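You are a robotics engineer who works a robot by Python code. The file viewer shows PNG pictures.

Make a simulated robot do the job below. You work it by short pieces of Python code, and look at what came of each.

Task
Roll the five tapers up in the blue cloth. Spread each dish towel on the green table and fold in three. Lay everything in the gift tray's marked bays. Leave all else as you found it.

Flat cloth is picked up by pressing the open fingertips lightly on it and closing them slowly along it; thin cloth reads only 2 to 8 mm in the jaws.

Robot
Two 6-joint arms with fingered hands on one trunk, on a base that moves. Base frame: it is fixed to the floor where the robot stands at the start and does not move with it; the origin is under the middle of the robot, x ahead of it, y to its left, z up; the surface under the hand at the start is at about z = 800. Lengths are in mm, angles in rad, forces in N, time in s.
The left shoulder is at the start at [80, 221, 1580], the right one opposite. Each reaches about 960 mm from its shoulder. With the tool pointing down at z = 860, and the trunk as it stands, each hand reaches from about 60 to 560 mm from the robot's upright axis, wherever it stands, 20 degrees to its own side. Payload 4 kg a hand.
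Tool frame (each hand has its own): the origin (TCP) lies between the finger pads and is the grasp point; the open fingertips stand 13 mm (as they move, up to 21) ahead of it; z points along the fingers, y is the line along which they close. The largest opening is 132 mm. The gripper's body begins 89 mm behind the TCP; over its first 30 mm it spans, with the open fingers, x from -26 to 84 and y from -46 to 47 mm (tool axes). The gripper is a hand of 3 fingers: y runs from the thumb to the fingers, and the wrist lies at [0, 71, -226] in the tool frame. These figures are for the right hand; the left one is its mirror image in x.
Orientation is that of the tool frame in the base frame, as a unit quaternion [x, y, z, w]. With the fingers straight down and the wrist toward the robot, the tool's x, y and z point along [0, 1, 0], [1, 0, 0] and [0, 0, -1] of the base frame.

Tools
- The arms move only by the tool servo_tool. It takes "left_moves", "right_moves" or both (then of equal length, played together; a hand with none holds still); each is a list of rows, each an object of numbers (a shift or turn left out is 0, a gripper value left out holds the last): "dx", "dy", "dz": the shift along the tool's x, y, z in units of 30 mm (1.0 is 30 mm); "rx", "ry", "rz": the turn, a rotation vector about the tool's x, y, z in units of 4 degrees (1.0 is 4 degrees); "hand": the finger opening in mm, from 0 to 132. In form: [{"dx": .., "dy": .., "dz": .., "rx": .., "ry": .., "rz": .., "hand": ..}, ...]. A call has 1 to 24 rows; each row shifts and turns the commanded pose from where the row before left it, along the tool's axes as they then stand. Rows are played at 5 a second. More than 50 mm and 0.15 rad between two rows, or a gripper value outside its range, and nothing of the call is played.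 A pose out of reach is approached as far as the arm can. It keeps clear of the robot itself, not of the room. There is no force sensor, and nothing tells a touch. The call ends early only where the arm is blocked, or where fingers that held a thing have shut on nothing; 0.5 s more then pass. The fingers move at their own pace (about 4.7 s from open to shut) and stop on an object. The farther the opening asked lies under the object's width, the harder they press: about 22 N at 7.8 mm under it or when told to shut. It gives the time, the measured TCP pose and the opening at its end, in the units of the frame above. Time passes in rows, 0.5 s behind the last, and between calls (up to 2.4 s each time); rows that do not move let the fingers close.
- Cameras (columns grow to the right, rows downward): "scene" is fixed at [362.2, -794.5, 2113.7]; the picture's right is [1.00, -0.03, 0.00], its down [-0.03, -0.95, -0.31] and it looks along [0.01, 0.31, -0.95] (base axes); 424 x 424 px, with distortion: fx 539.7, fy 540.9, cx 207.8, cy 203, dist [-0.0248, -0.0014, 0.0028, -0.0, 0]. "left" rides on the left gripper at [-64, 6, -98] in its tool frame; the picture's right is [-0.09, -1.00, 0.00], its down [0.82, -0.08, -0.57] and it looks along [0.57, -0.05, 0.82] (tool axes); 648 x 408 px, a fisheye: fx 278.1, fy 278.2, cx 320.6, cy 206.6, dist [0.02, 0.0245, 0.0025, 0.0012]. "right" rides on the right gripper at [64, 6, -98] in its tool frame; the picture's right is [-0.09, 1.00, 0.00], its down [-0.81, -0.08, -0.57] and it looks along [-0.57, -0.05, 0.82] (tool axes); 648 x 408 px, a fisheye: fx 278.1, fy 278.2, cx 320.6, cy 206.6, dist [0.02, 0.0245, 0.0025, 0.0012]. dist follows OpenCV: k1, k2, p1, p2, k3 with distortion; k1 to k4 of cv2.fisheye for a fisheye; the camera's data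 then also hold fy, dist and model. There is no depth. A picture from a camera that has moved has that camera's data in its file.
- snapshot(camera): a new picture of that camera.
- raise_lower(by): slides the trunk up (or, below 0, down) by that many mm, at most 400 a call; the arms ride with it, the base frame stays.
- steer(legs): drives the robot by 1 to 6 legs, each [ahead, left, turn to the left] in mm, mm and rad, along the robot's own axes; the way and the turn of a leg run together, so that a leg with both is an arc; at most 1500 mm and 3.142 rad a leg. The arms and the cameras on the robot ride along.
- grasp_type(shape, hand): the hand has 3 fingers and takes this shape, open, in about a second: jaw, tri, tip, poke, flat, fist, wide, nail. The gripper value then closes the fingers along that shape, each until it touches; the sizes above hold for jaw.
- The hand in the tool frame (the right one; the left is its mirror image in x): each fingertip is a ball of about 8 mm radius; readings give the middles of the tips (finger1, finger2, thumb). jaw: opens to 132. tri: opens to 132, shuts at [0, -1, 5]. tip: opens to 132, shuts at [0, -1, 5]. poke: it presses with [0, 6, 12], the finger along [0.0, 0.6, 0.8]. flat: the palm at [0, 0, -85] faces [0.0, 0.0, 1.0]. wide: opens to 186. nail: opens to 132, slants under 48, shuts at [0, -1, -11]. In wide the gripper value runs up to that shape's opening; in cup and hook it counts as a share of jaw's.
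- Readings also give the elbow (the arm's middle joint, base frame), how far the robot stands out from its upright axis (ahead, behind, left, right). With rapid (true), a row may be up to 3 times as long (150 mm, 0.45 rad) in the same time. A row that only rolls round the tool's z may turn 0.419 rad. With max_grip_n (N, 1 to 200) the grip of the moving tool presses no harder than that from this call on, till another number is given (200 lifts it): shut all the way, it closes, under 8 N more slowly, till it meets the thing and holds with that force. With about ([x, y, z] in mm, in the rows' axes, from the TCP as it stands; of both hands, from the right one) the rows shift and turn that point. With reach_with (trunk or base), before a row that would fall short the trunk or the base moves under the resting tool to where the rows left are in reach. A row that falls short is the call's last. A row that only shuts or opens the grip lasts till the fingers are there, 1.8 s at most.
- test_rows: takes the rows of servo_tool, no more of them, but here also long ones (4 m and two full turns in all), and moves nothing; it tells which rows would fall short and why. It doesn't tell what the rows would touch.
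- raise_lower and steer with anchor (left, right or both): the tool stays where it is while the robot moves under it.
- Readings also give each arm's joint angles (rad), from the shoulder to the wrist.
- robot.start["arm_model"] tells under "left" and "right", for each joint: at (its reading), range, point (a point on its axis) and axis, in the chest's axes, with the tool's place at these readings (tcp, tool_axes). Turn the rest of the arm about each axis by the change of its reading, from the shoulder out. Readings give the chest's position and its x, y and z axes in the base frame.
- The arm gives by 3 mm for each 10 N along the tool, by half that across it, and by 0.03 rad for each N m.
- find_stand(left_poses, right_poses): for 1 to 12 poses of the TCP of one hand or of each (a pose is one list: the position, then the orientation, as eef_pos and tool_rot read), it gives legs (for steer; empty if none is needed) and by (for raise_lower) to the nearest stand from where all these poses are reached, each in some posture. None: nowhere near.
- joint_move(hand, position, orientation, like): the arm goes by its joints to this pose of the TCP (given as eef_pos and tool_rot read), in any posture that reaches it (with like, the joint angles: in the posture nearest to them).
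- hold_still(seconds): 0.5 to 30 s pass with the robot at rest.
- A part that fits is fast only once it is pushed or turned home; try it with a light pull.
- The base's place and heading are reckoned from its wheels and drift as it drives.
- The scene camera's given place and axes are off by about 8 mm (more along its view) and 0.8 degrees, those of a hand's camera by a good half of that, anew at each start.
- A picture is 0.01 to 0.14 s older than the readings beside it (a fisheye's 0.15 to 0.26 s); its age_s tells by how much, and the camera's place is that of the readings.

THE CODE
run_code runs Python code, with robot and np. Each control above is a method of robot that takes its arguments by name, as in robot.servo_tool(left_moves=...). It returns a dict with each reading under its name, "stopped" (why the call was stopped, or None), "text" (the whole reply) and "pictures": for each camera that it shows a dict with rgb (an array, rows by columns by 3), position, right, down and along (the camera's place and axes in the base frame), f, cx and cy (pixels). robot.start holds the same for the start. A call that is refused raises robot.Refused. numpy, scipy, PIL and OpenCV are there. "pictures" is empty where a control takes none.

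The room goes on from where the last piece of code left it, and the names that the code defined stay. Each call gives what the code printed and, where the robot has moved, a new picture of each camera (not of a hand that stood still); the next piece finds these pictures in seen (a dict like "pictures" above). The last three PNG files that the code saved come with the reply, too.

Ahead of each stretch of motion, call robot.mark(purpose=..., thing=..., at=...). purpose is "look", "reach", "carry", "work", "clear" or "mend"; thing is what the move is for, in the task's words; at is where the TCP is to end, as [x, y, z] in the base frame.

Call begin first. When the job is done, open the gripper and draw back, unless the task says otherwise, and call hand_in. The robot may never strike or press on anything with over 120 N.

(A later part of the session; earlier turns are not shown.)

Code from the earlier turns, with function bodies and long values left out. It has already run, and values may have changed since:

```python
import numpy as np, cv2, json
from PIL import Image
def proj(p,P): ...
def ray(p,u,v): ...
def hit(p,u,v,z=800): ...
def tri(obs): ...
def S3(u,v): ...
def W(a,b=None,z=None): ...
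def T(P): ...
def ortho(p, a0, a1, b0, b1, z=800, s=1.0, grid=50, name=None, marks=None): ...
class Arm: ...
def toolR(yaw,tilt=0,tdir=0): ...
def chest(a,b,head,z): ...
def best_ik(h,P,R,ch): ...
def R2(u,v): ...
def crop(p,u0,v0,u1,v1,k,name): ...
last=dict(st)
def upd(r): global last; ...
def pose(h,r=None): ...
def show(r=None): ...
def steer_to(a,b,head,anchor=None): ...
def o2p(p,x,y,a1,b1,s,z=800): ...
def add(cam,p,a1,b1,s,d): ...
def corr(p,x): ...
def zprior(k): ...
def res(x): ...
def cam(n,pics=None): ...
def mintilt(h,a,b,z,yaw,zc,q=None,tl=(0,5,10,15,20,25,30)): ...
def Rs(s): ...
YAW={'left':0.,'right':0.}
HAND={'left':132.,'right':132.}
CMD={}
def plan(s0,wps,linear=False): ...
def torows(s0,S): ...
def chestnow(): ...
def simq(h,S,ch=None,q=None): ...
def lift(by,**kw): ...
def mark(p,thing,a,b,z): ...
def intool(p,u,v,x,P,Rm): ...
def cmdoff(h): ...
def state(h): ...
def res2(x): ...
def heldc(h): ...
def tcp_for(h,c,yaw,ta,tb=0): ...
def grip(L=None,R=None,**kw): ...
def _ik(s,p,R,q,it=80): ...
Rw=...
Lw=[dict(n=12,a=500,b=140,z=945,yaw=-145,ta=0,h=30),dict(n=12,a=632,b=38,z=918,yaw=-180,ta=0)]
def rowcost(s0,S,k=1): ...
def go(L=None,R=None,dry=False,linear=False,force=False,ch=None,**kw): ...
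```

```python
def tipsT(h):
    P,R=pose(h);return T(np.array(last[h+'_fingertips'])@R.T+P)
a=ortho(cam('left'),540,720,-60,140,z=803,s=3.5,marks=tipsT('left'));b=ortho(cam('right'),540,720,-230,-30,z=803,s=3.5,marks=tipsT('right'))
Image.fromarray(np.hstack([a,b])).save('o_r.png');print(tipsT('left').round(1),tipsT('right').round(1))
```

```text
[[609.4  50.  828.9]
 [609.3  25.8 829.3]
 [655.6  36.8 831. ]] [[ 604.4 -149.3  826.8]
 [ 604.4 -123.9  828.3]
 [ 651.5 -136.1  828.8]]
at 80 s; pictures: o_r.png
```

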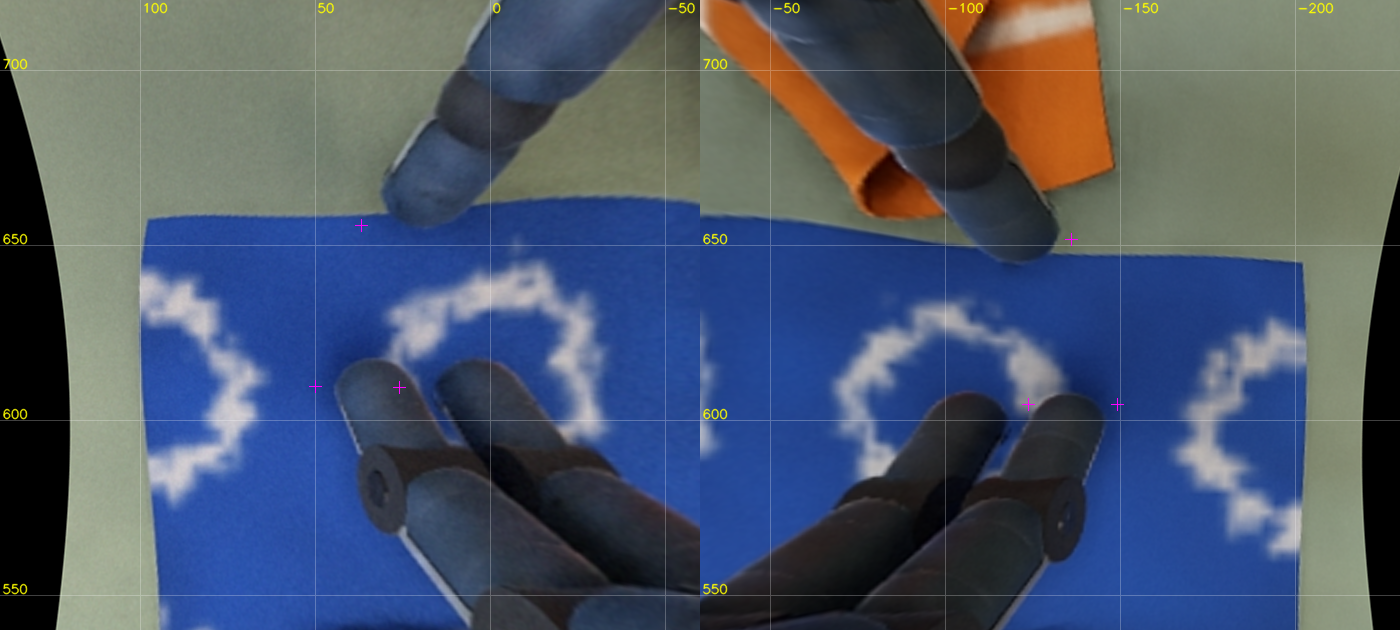

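```python
mark('reach','blue cloth',618,-136,813.5)
r=go([dict(n=4,a=628,b=37,z=813.3)],[dict(n=4,a=618,b=-136,z=813.3)]);show()
mark('work','blue cloth',606,-136,813.5)
r=go([dict(n=5,a=617,h=0),dict(n=2)],[dict(n=5,a=607,h=0),dict(n=2)],linear=True,max_grip_n=20);show();print(r['left_fingertips'],r['right_fingertips'])
r=go([dict(n=4,a=608,z=842)],[dict(n=4,a=599,z=842)]);show()
```

```text
left T [628.3  36.5 814.9] yaw 180.0 z [ 0.01  0.01 -1.  ] w 29.6 q [-0.23, 0.321, 1.096, -0.225, -0.737, -2.803]
right T [ 618.2 -136.7  815.2] yaw -179.7 z [ 0. -0. -1.] w 29.1 q [-0.332, 0.333, 1.079, -0.314, -0.763, -2.656]
t 81.1 base [-27.4, -71.3, -0.377] chest [-24.4, -72.6, 1475.3] stopped None
left T [617.1  36.3 815.5] yaw 180.0 z [ 0.  0. -1.] w 0.0 q [-0.236, 0.288, 1.143, -0.225, -0.756, -2.801]
right T [ 606.9 -136.6  815.4] yaw -179.9 z [ 0. -0. -1.] w 0.0 q [-0.339, 0.298, 1.127, -0.314, -0.778, -2.653]
t 83.1 base [-27.4, -71.3, -0.377] chest [-25.1, -72.3, 1475.2] stopped None
[[-12.2, 7.4, 5.6], [12.1, 5.4, 5.9], [-0.6, -9.0, 4.2]] [[12.3, 3.9, 6.3], [-12.0, 4.4, 6.2], [-0.1, -6.3, 4.2]]
left T [607.   37.  841.4] yaw 180.0 z [ 0.    0.01 -1.  ] w 0.0 q [-0.239, 0.239, 1.293, -0.208, -0.853, -2.826]
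right T [ 598.8 -136.2  841.7] yaw -179.7 z [ 0. -0. -1.] w 0.0 q [-0.346, 0.257, 1.269, -0.291, -0.874, -2.684]
t 84.9 base [-27.4, -71.3, -0.377] chest [-23.8, -72.8, 1475.2] stopped None
at 85 s; pictures: scene, right, left
```

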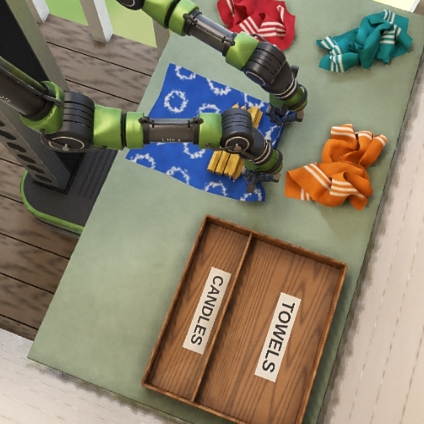

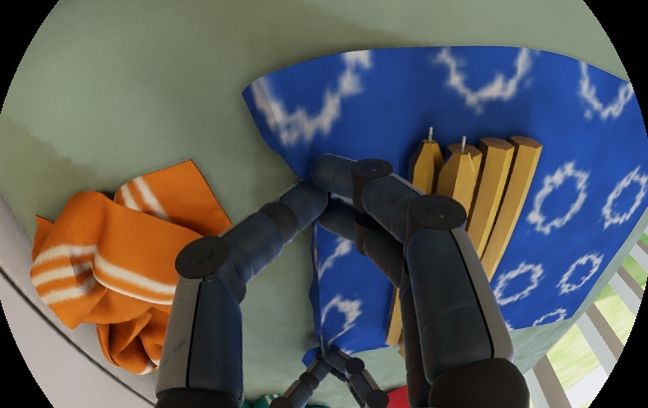

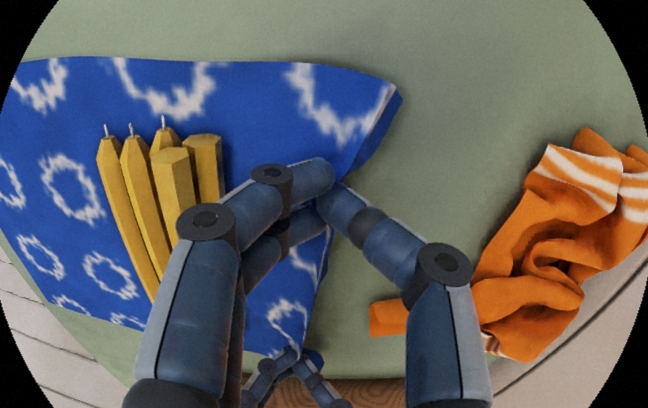

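```python
a=ortho(cam('left'),400,680,-60,140,z=812,s=3,marks=tipsT('left'));b=ortho(cam('right'),400,680,-230,-30,z=812,s=3,marks=tipsT('right'))
Image.fromarray(np.hstack([a,b])).save('o_r.png');print(tipsT('left').round(1),tipsT('right').round(1))
ortho(cam('scene'),200,720,-260,180,z=803,s=2,name='o_s.png')
a=cv2.resize(seen['left']['rgb'][40:400,60:460],None,fx=2,fy=2,interpolation=cv2.INTER_CUBIC);b=cv2.resize(seen['right']['rgb'][40:400,200:600],None,fx=2,fy=2,interpolation=cv2.INTER_CUBIC)
Image.fromarray(np.hstack([a,b])).save('c1.png')
```

```text
[[602.8  49.2 836.8]
 [603.4  25.1 836.2]
 [612.4  36.  836.9]] [[ 595.  -148.6  835.4]
 [ 594.4 -124.3  835.4]
 [ 605.1 -136.1  837.5]]
at 85 s; pictures: o_r.png, o_s.png, c1.png
```

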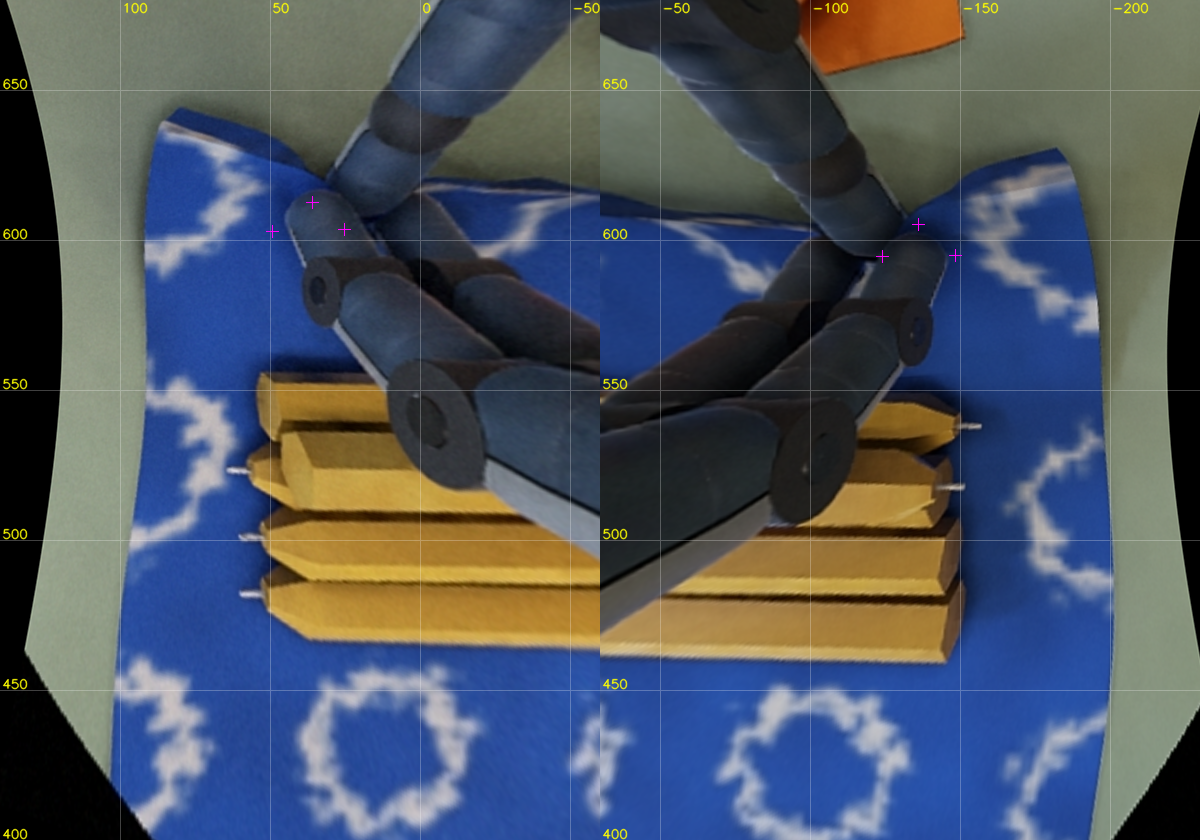

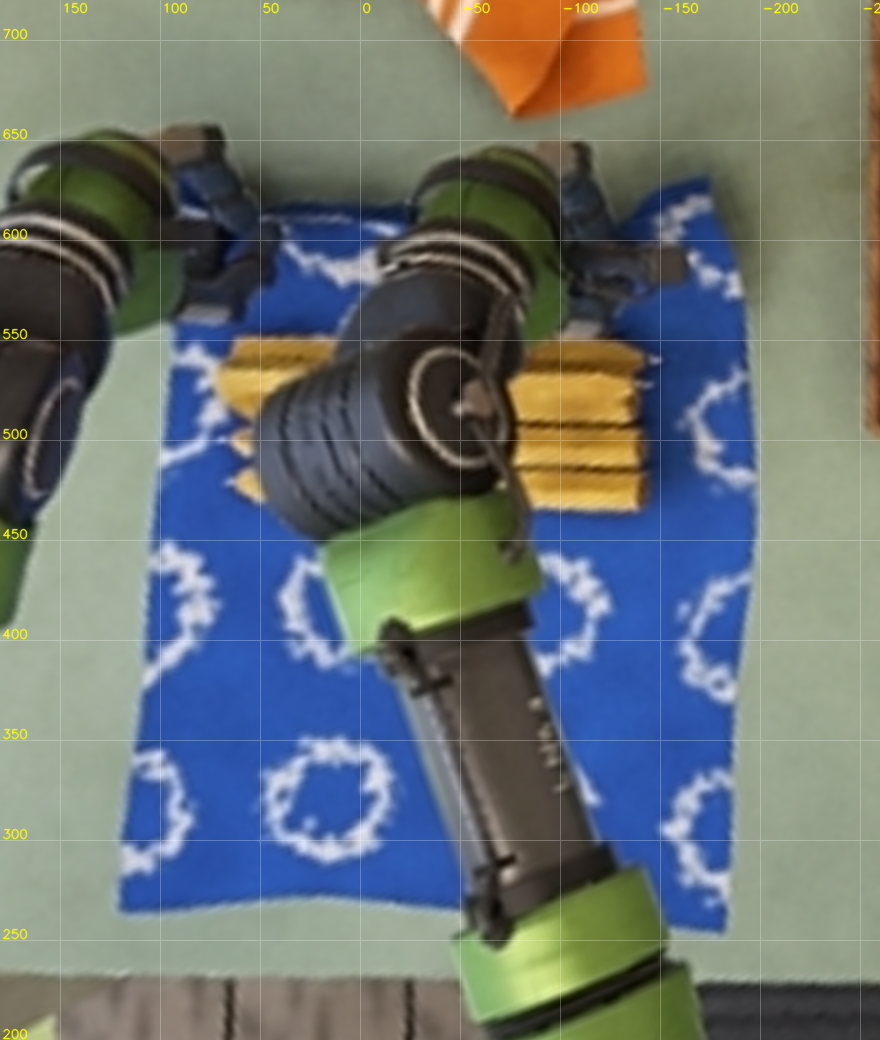

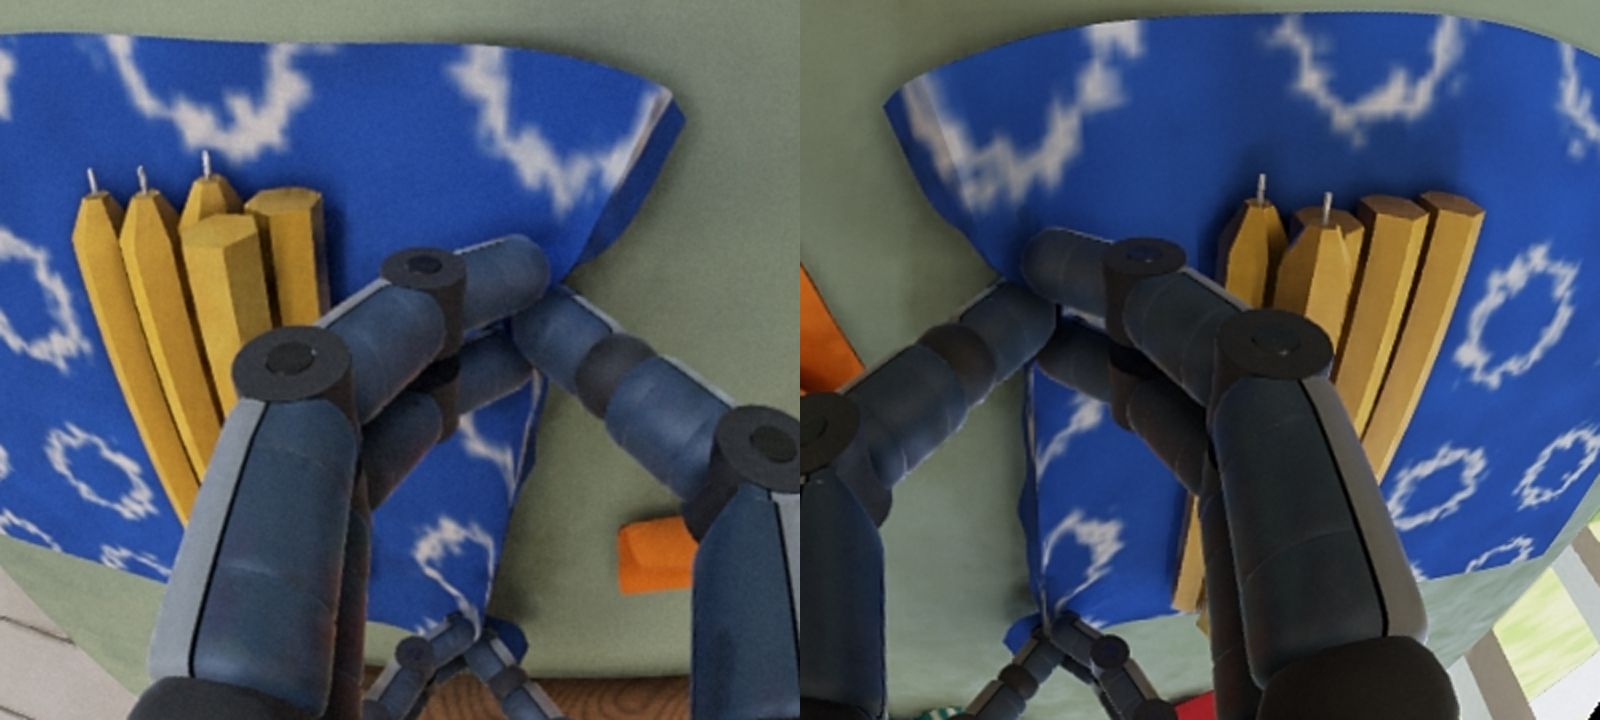

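```python
mark('work','blue cloth',472,-136,858)
r=go([dict(n=4,a=565,z=882),dict(n=4,a=515,z=886),dict(n=5,a=470,z=858)],[dict(n=4,a=560,z=882),dict(n=4,a=513,z=886),dict(n=5,a=472,z=858)]);show()
def zoom2(name='c1.png',k=2,l=(0,408,60,560),r_=(0,408,100,600)):
    a=cv2.resize(seen['left']['rgb'][l[0]:l[1],l[2]:l[3]],None,fx=k,fy=k,interpolation=cv2.INTER_CUBIC);b=cv2.resize(seen['right']['rgb'][r_[0]:r_[1],r_[2]:r_[3]],None,fx=k,fy=k,interpolation=cv2.INTER_CUBIC)
    Image.fromarray(np.hstack([a,b])).save(name)
```

```text
left T [469.7  36.9 857.4] yaw 180.0 z [ 0.  0. -1.] w 0.0 q [-0.335, -0.126, 1.763, -0.262, -0.979, -2.74]
right T [ 472.4 -136.1  857.5] yaw -179.9 z [ 0. -0. -1.] w 0.0 q [-0.466, -0.068, 1.705, -0.351, -1.021, -2.587]
t 88.0 base [-27.4, -71.3, -0.377] chest [-25.2, -72.3, 1475.2] stopped None
at 88 s; pictures: scene, right, left
```

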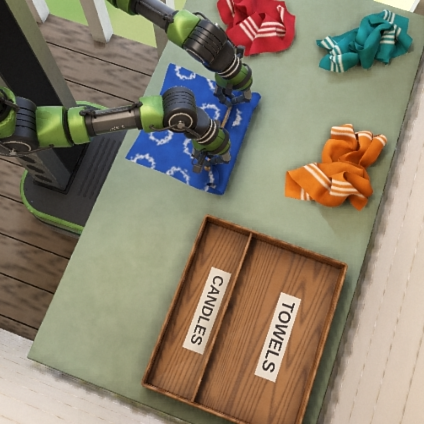

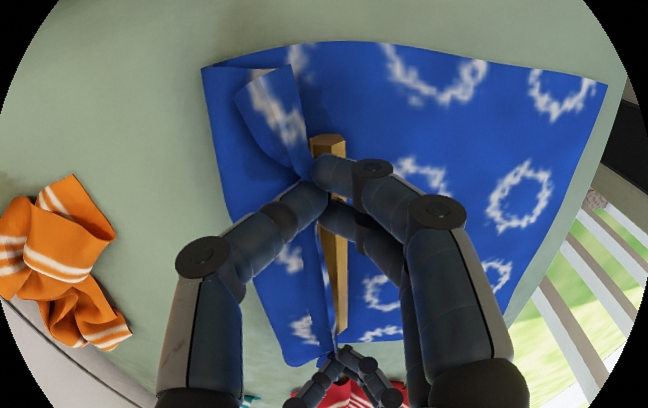

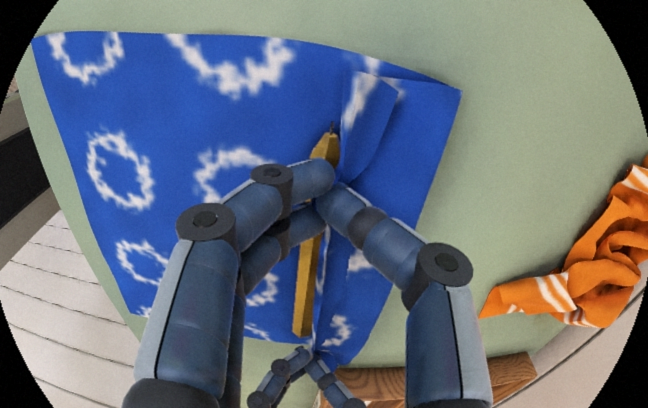

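```python
a=ortho(cam('left'),380,600,-60,140,z=818,s=3.5,marks=tipsT('left'));b=ortho(cam('right'),380,600,-230,-30,z=818,s=3.5,marks=tipsT('right'))
Image.fromarray(np.hstack([a,b])).save('o_r.png')
ortho(cam('scene'),200,620,-260,180,z=815,s=2,name='o_s.png')
zoom2(k=2.4,l=(20,400,220,500),r_=(20,400,160,440))
```

```text
at 88 s; pictures: o_r.png, o_s.png, c1.png
```

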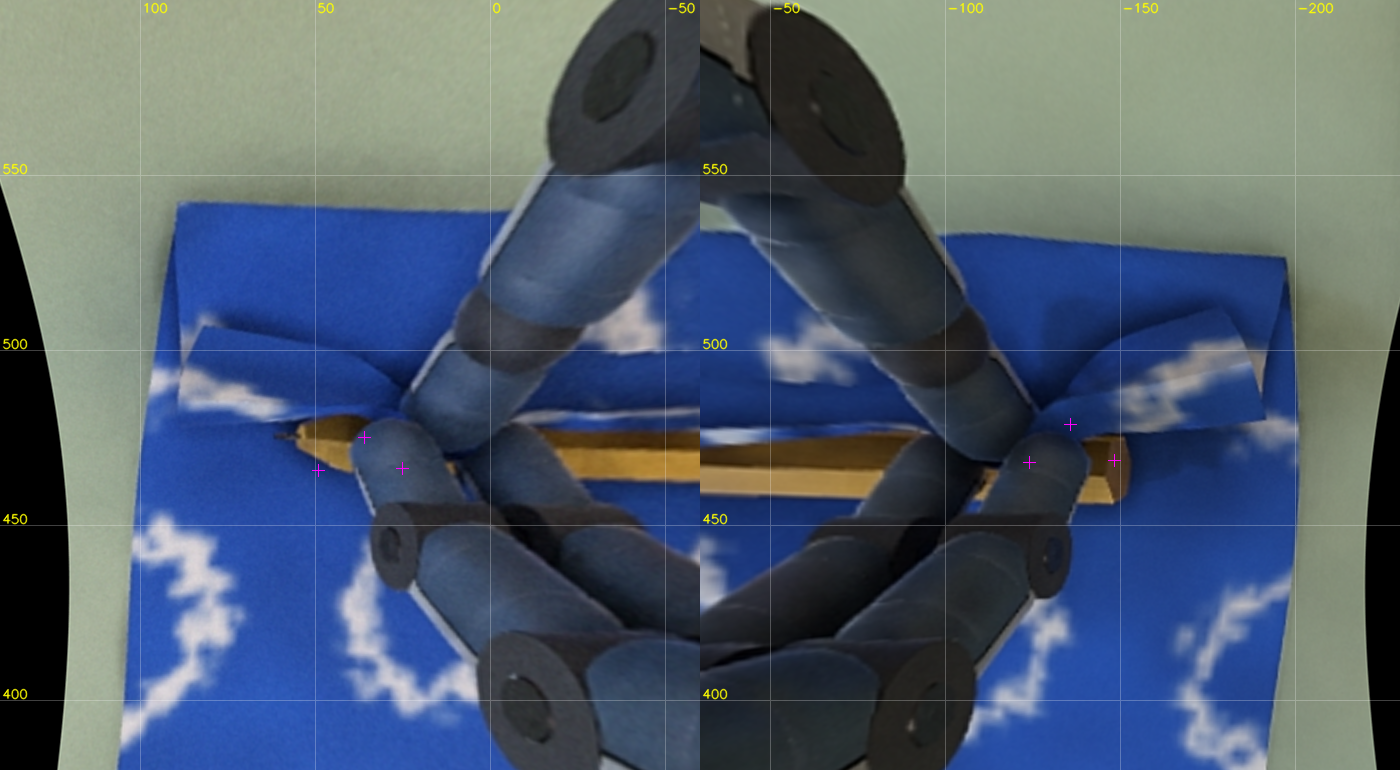

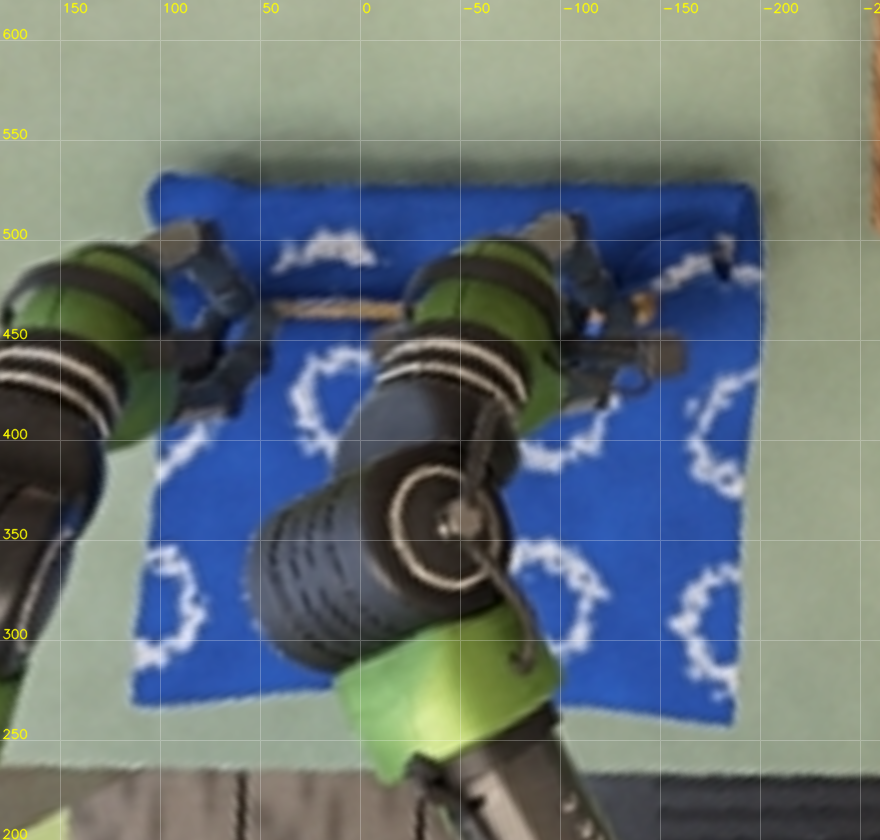

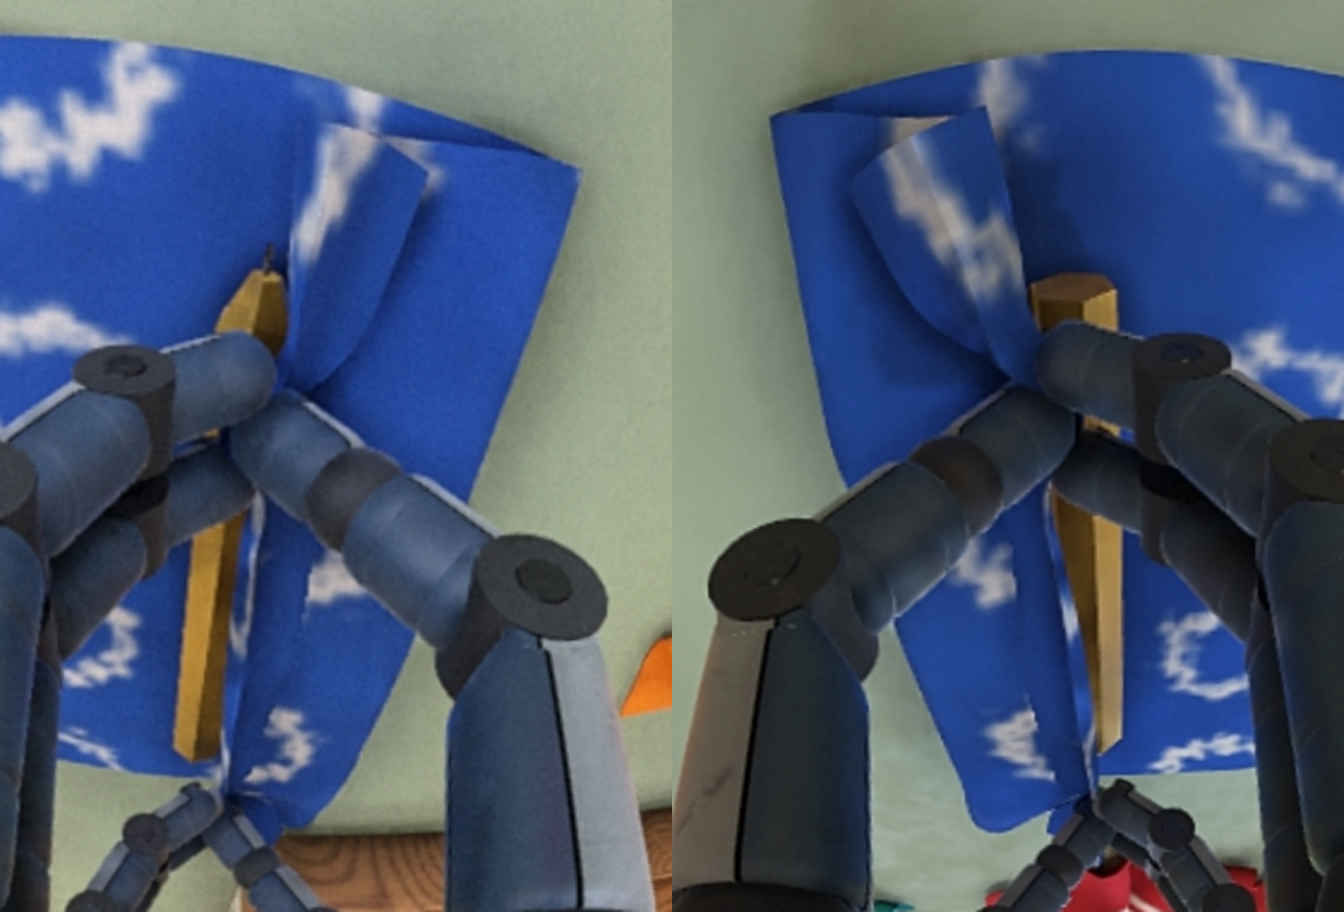

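```python
mark('work','blue cloth',425,-136,836)
w=[dict(n=3,a=460,z=845),dict(n=4,a=448,z=841,h=24),dict(n=4,a=420,z=834,h=30),dict(n=3,a=385,z=850)]
r=go(w,w)
mark('reach','blue cloth',292,-122,830)
r=go([dict(n=5,a=300,b=48,z=832)],[dict(n=5,a=292,b=-122,z=832)]);show()
```

```text
left T [299.8  48.5 832.7] yaw 180.0 z [ 0.01  0.01 -1.  ] w 28.1 q [-0.586, -0.536, 1.997, -0.475, -0.904, -2.37]
right T [ 292.3 -121.6  832.4] yaw -179.9 z [ 0. -0. -1.] w 30.4 q [-0.899, -0.412, 1.922, -0.602, -1.11, -2.079]
t 93.7 base [-27.4, -71.3, -0.377] chest [-26.8, -71.5, 1475.2] stopped None
at 94 s; pictures: scene, right, left
```

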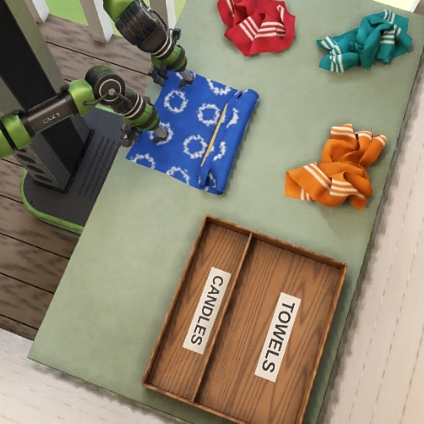

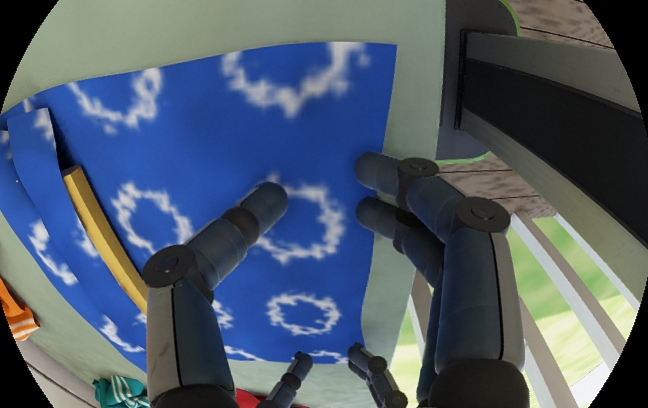

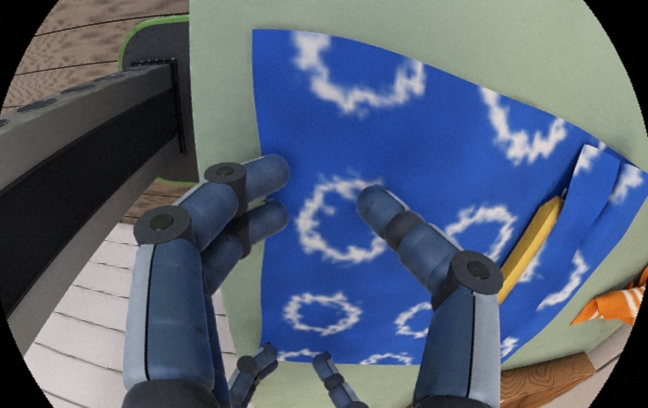

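```python
a=ortho(cam('left'),220,380,-60,140,z=803,s=3.5,marks=tipsT('left'));b=ortho(cam('right'),220,380,-230,-30,z=803,s=3.5,marks=tipsT('right'))
Image.fromarray(np.hstack([a,b])).save('o_r.png')
ortho(cam('scene'),200,620,-260,180,z=820,s=2,name='o_s.png');print(tipsT('left').round(1),tipsT('right').round(1))
```

```text
[[276.9  60.3 826.8]
 [276.8  36.3 827.8]
 [324.   48.9 827.3]] [[ 269.6 -133.8  827. ]
 [ 269.5 -109.2  827. ]
 [ 316.9 -122.1  828.7]]
at 94 s; pictures: o_r.png, o_s.png
```

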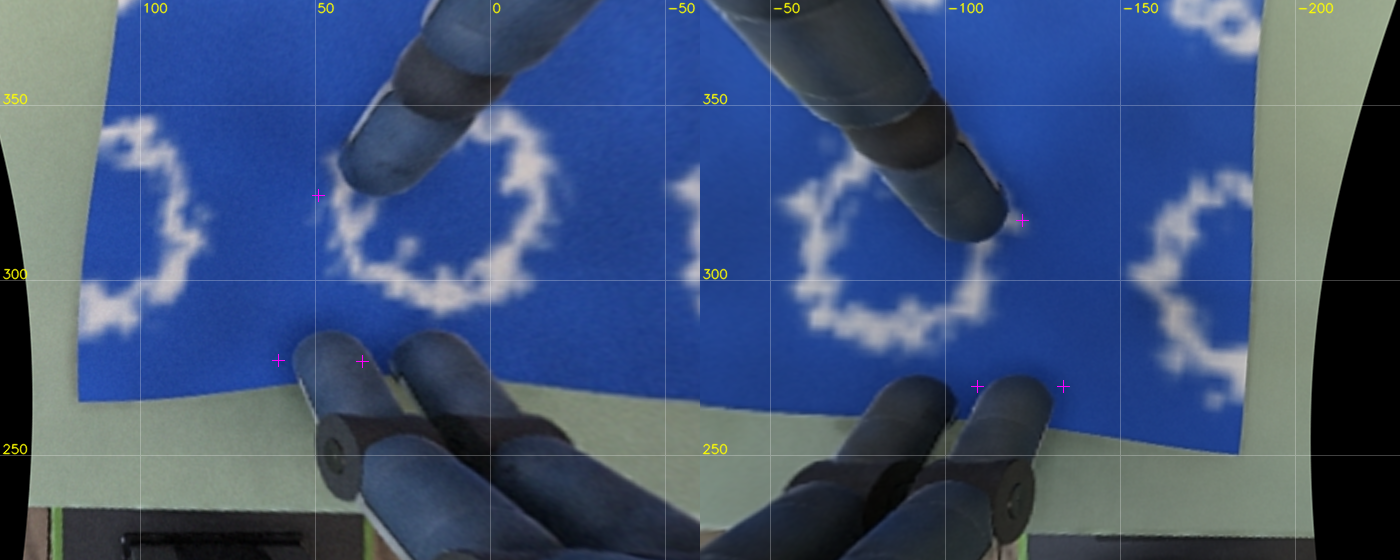

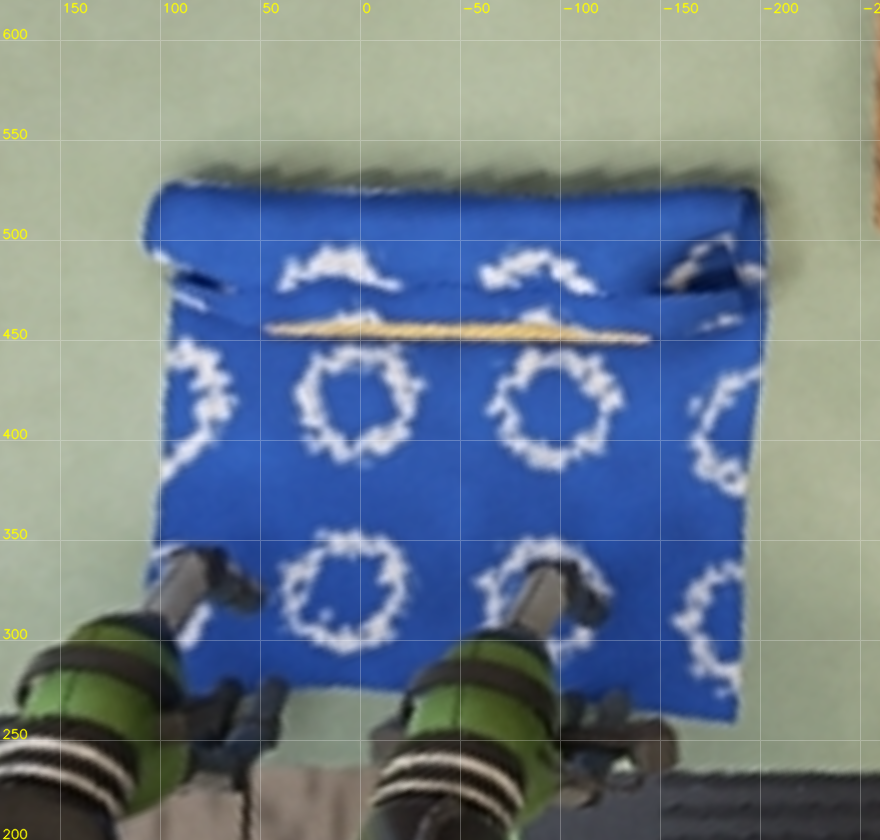

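```python
mark('reach','blue cloth',277,-124,813.5)
r=go([dict(n=4,a=289,b=45,z=813.3)],[dict(n=4,a=277,b=-124,z=813.3)]);show()
mark('work','blue cloth',300,-124,845)
r=go([dict(n=5,a=301,h=0),dict(n=2)],[dict(n=5,a=289,h=0),dict(n=2)],linear=True);print(r['left_fingertips'],r['right_fingertips'])
r=go([dict(n=4,a=312,z=848)],[dict(n=4,a=301,z=848)]);show()
```

```text
left T [288.8  45.4 814.8] yaw 180.0 z [ 0.    0.01 -1.  ] w 28.6 q [-0.639, -0.543, 1.946, -0.527, -0.88, -2.278]
right T [ 278.4 -123.6  814.4] yaw -179.9 z [ 0.01 -0.   -1.  ] w 30.9 q [-0.944, -0.428, 1.878, -0.635, -1.086, -1.997]
t 94.9 base [-27.4, -71.3, -0.377] chest [-27.0, -71.5, 1475.4] stopped None
[[-11.8, 5.0, 5.6], [11.7, 4.0, 5.9], [-0.6, -6.6, 5.0]] [[11.8, 4.2, 6.5], [-11.7, 6.1, 7.1], [-0.2, -10.3, 5.0]]
left T [311.5  43.7 848.5] yaw 180.0 z [ 0. -0. -1.] w 0.0 q [-0.562, -0.511, 2.032, -0.431, -0.946, -2.431]
right T [ 301.6 -121.8  846.6] yaw -179.7 z [ 0.  0. -1.] w 0.0 q [-0.864, -0.405, 1.958, -0.574, -1.122, -2.138]
t 98.8 base [-27.4, -71.4, -0.377] chest [-26.6, -71.7, 1475.2] stopped None
at 99 s; pictures: scene, right, left
```

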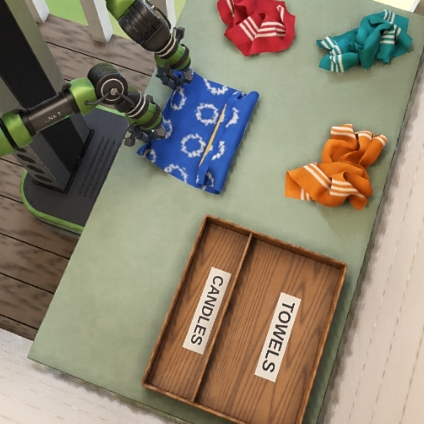

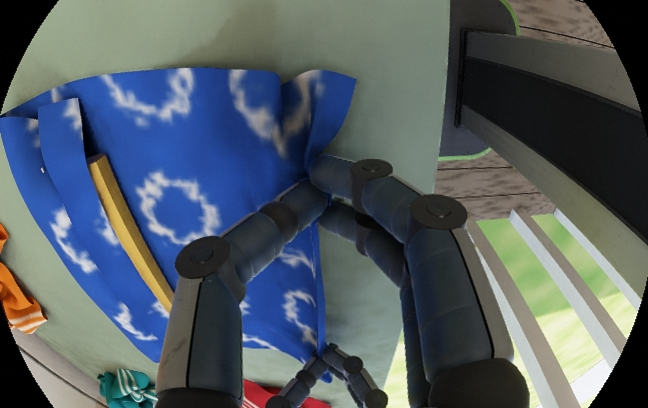

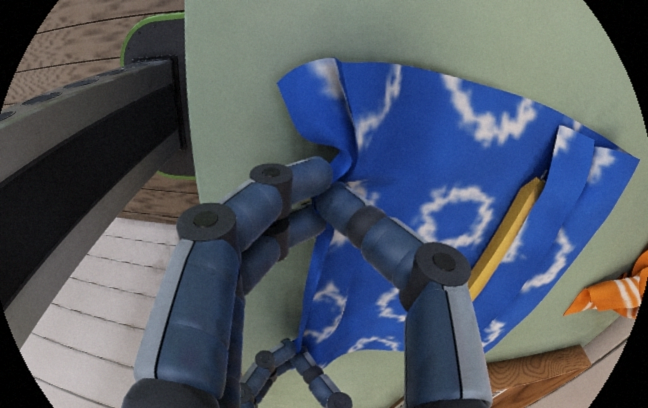

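```python
mark('work','blue cloth',584,-131,826)
r=go([dict(n=4,a=375,b=41,z=922),dict(n=4,a=460,b=38,z=950),dict(n=4,a=540,b=36,z=908),dict(n=5,a=574,b=35,z=826)],
     [dict(n=4,a=370,b=-125,z=926),dict(n=4,a=460,b=-128,z=956),dict(n=4,a=546,b=-130,z=912),dict(n=5,a=584,b=-131,z=826)]);show()
```

```text
left T [575.4  33.5 828. ] yaw 179.8 z [-0.  0. -1.] w 0.0 q [-0.26, 0.161, 1.358, -0.218, -0.846, -2.798]
right T [ 584.7 -131.5  825.4] yaw -179.7 z [ 0. -0. -1.] w 0.0 q [-0.365, 0.232, 1.255, -0.314, -0.843, -2.646]
t 103.0 base [-27.4, -71.4, -0.377] chest [-24.2, -72.7, 1475.2] stopped None
at 103 s; pictures: scene, right, left
```

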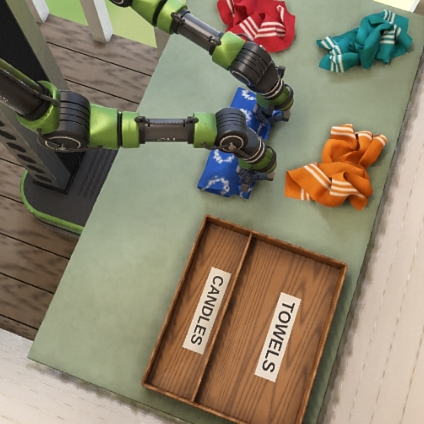

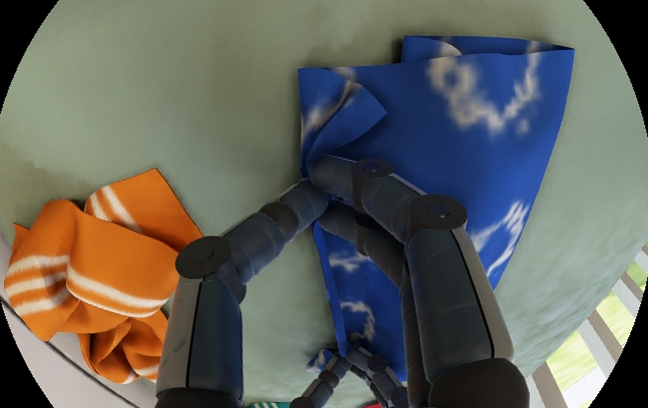

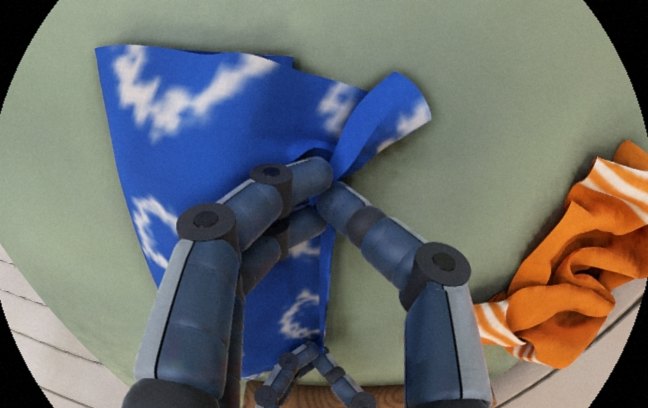

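```python
a=ortho(cam('left'),420,640,-60,140,z=815,s=3.5,marks=tipsT('left'));b=ortho(cam('right'),420,640,-230,-30,z=815,s=3.5,marks=tipsT('right'))
Image.fromarray(np.hstack([a,b])).save('o_r.png')
ortho(cam('scene'),350,700,-260,180,z=820,s=2.4,name='o_s.png');
```

```text
at 103 s; pictures: o_r.png, o_s.png
```

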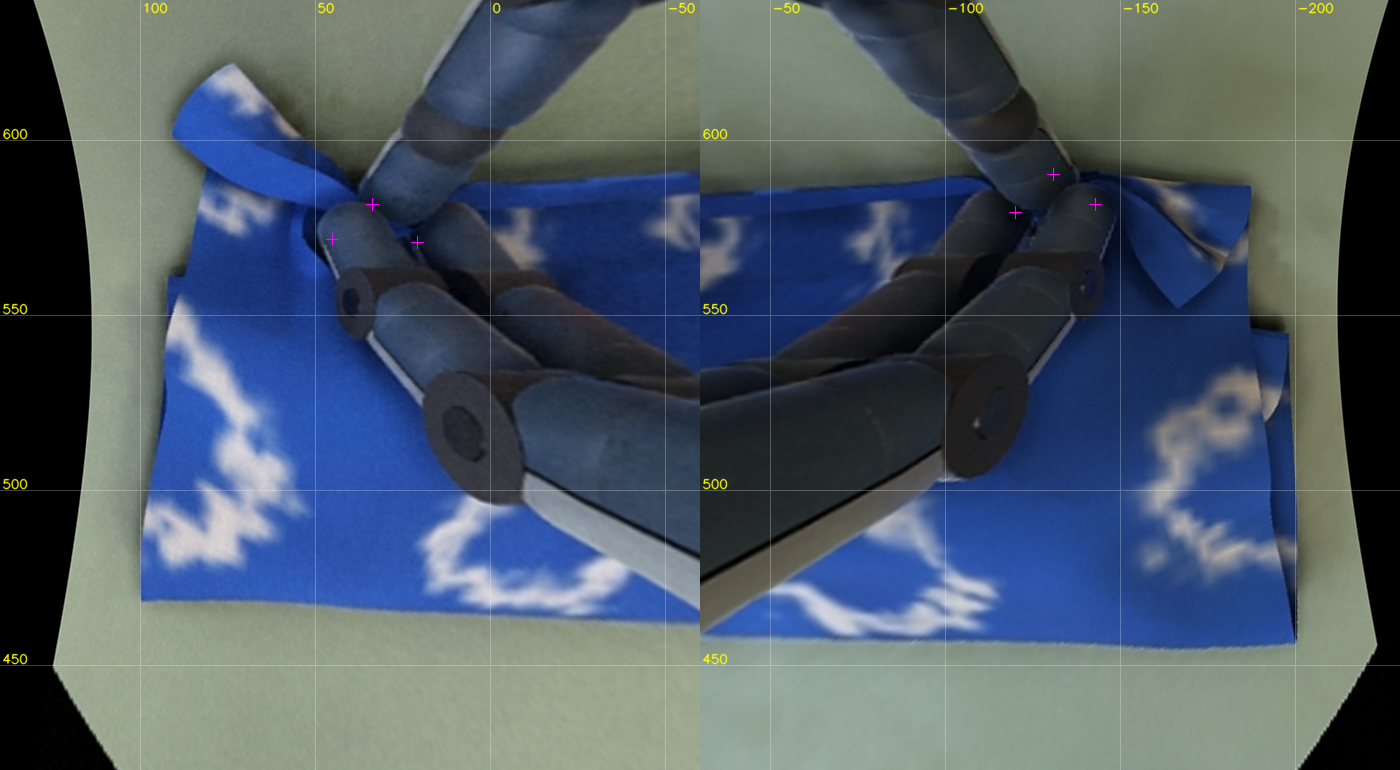

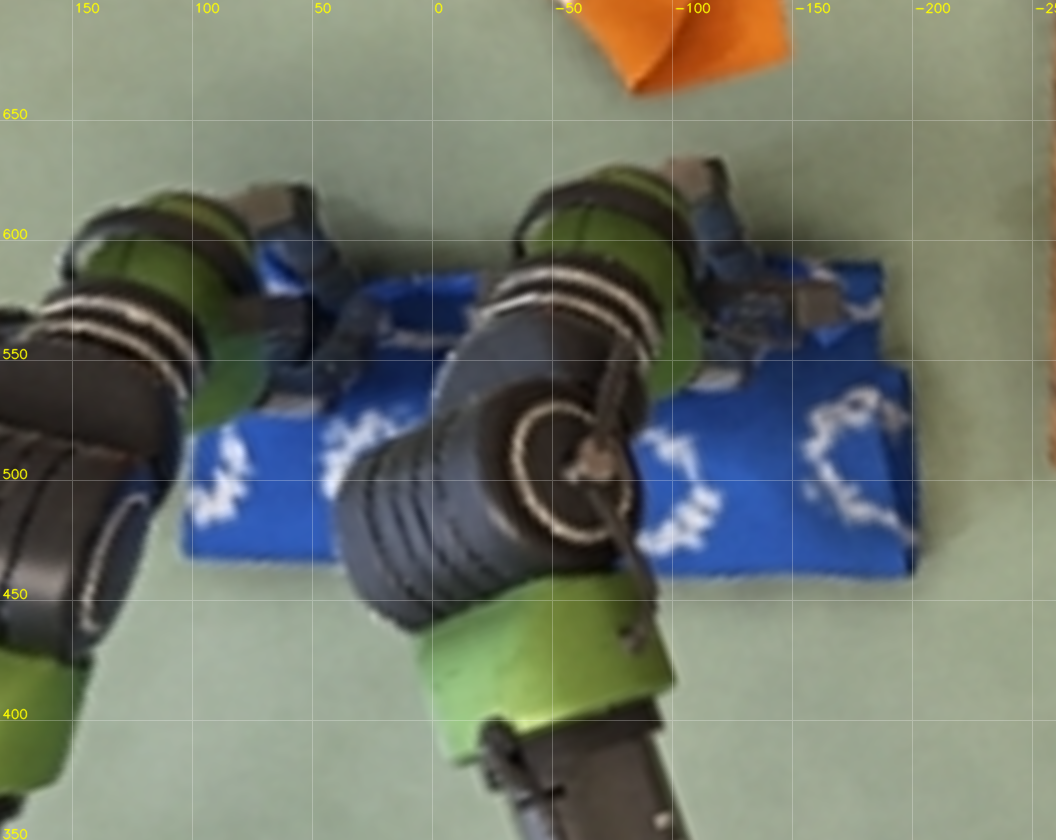

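```python
mark('work','blue cloth',630,-131,818)
r=go([dict(n=2,a=578,z=817.5),dict(n=3,a=590,h=14),dict(n=5,a=628,z=817),dict(n=3,a=615,z=860,h=0),dict(n=6,a=478,b=28,z=872)],
     [dict(n=2,a=587,z=817.5),dict(n=3,a=598,h=14),dict(n=5,a=634,z=817),dict(n=3,a=620,z=860,h=0),dict(n=6,a=474,b=-124,z=872)]);show()
ortho(cam('scene'),350,700,-260,180,z=820,s=2.4,name='o_s.png');
```

```text
left T [477.5  27.2 872.1] yaw 180.0 z [-0.  0. -1.] w 0.0 q [-0.351, -0.096, 1.778, -0.258, -1.03, -2.737]
right T [ 474.5 -122.8  871.1] yaw -179.9 z [ 0. -0. -1.] w 0.0 q [-0.496, -0.047, 1.724, -0.361, -1.068, -2.569]
t 107.5 base [-27.4, -71.3, -0.377] chest [-24.9, -72.4, 1475.2] stopped None
at 108 s; pictures: scene, right, left, o_s.png
```

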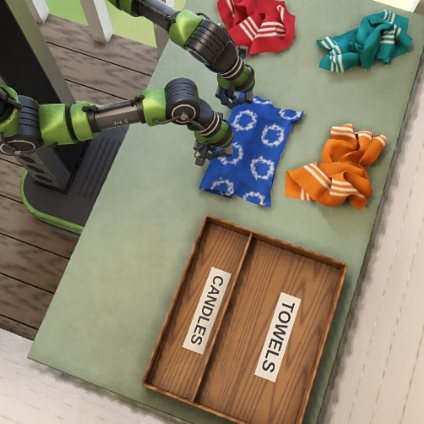

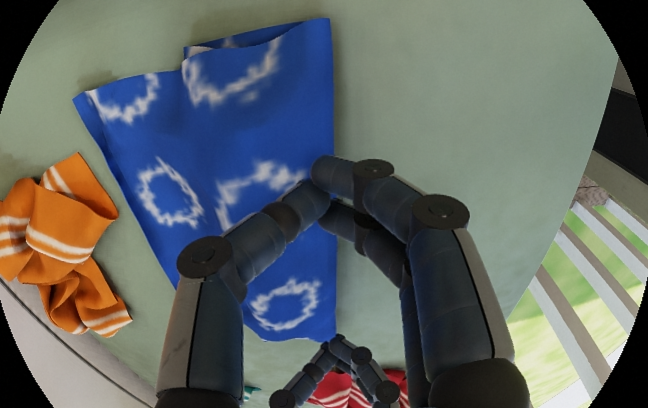

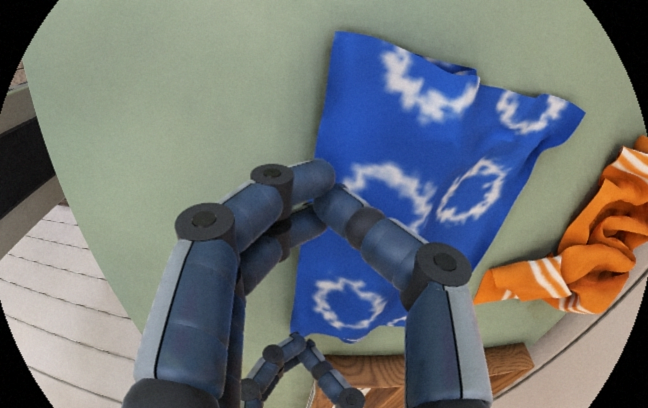

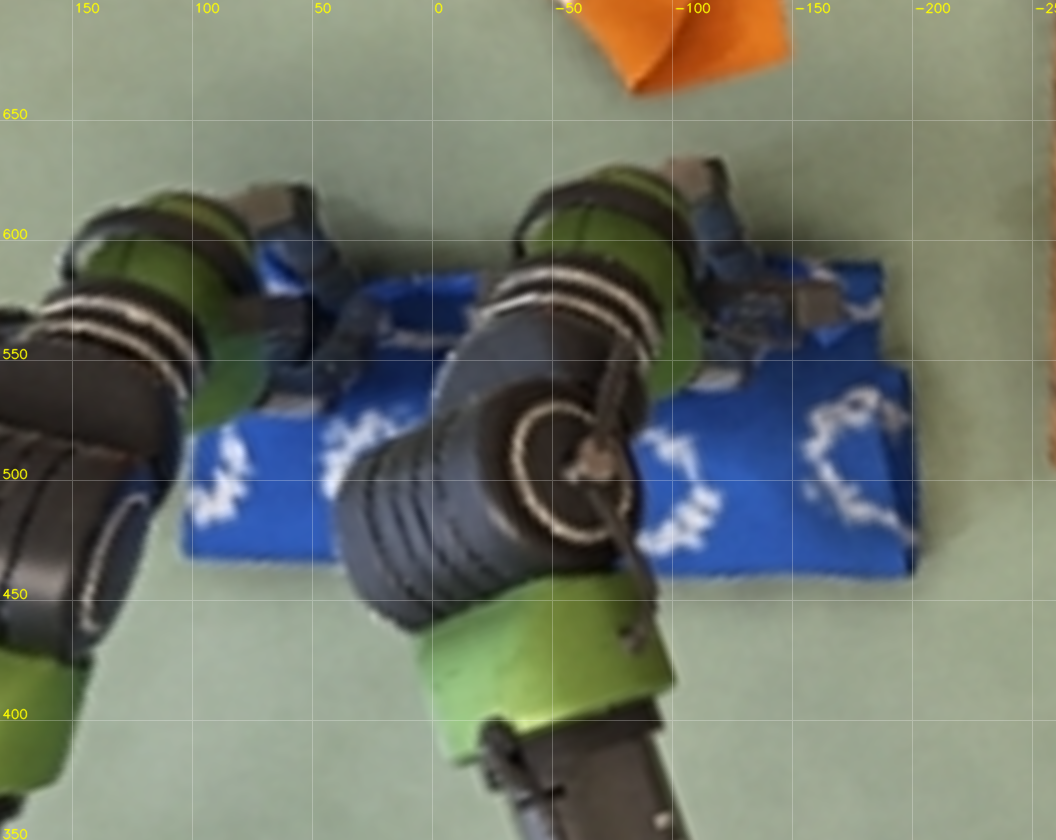

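```python
def snap(*names):
    for n in names or('scene','left','right'):
        seen[n]=robot.snapshot(camera=n)['pictures'][n]
ortho(cam('scene'),400,700,-260,180,z=820,s=2.4,name='o_s.png')
ims=[]
for z in(825,845):
    ims.append(np.hstack([ortho(cam(c),440,660,-230,130,z=z,s=1.7) for c in('left','scene','right')]))
Image.fromarray(np.vstack(ims)).save('o_r.png')
```

```text
at 108 s; pictures: o_s.png, o_r.png
```

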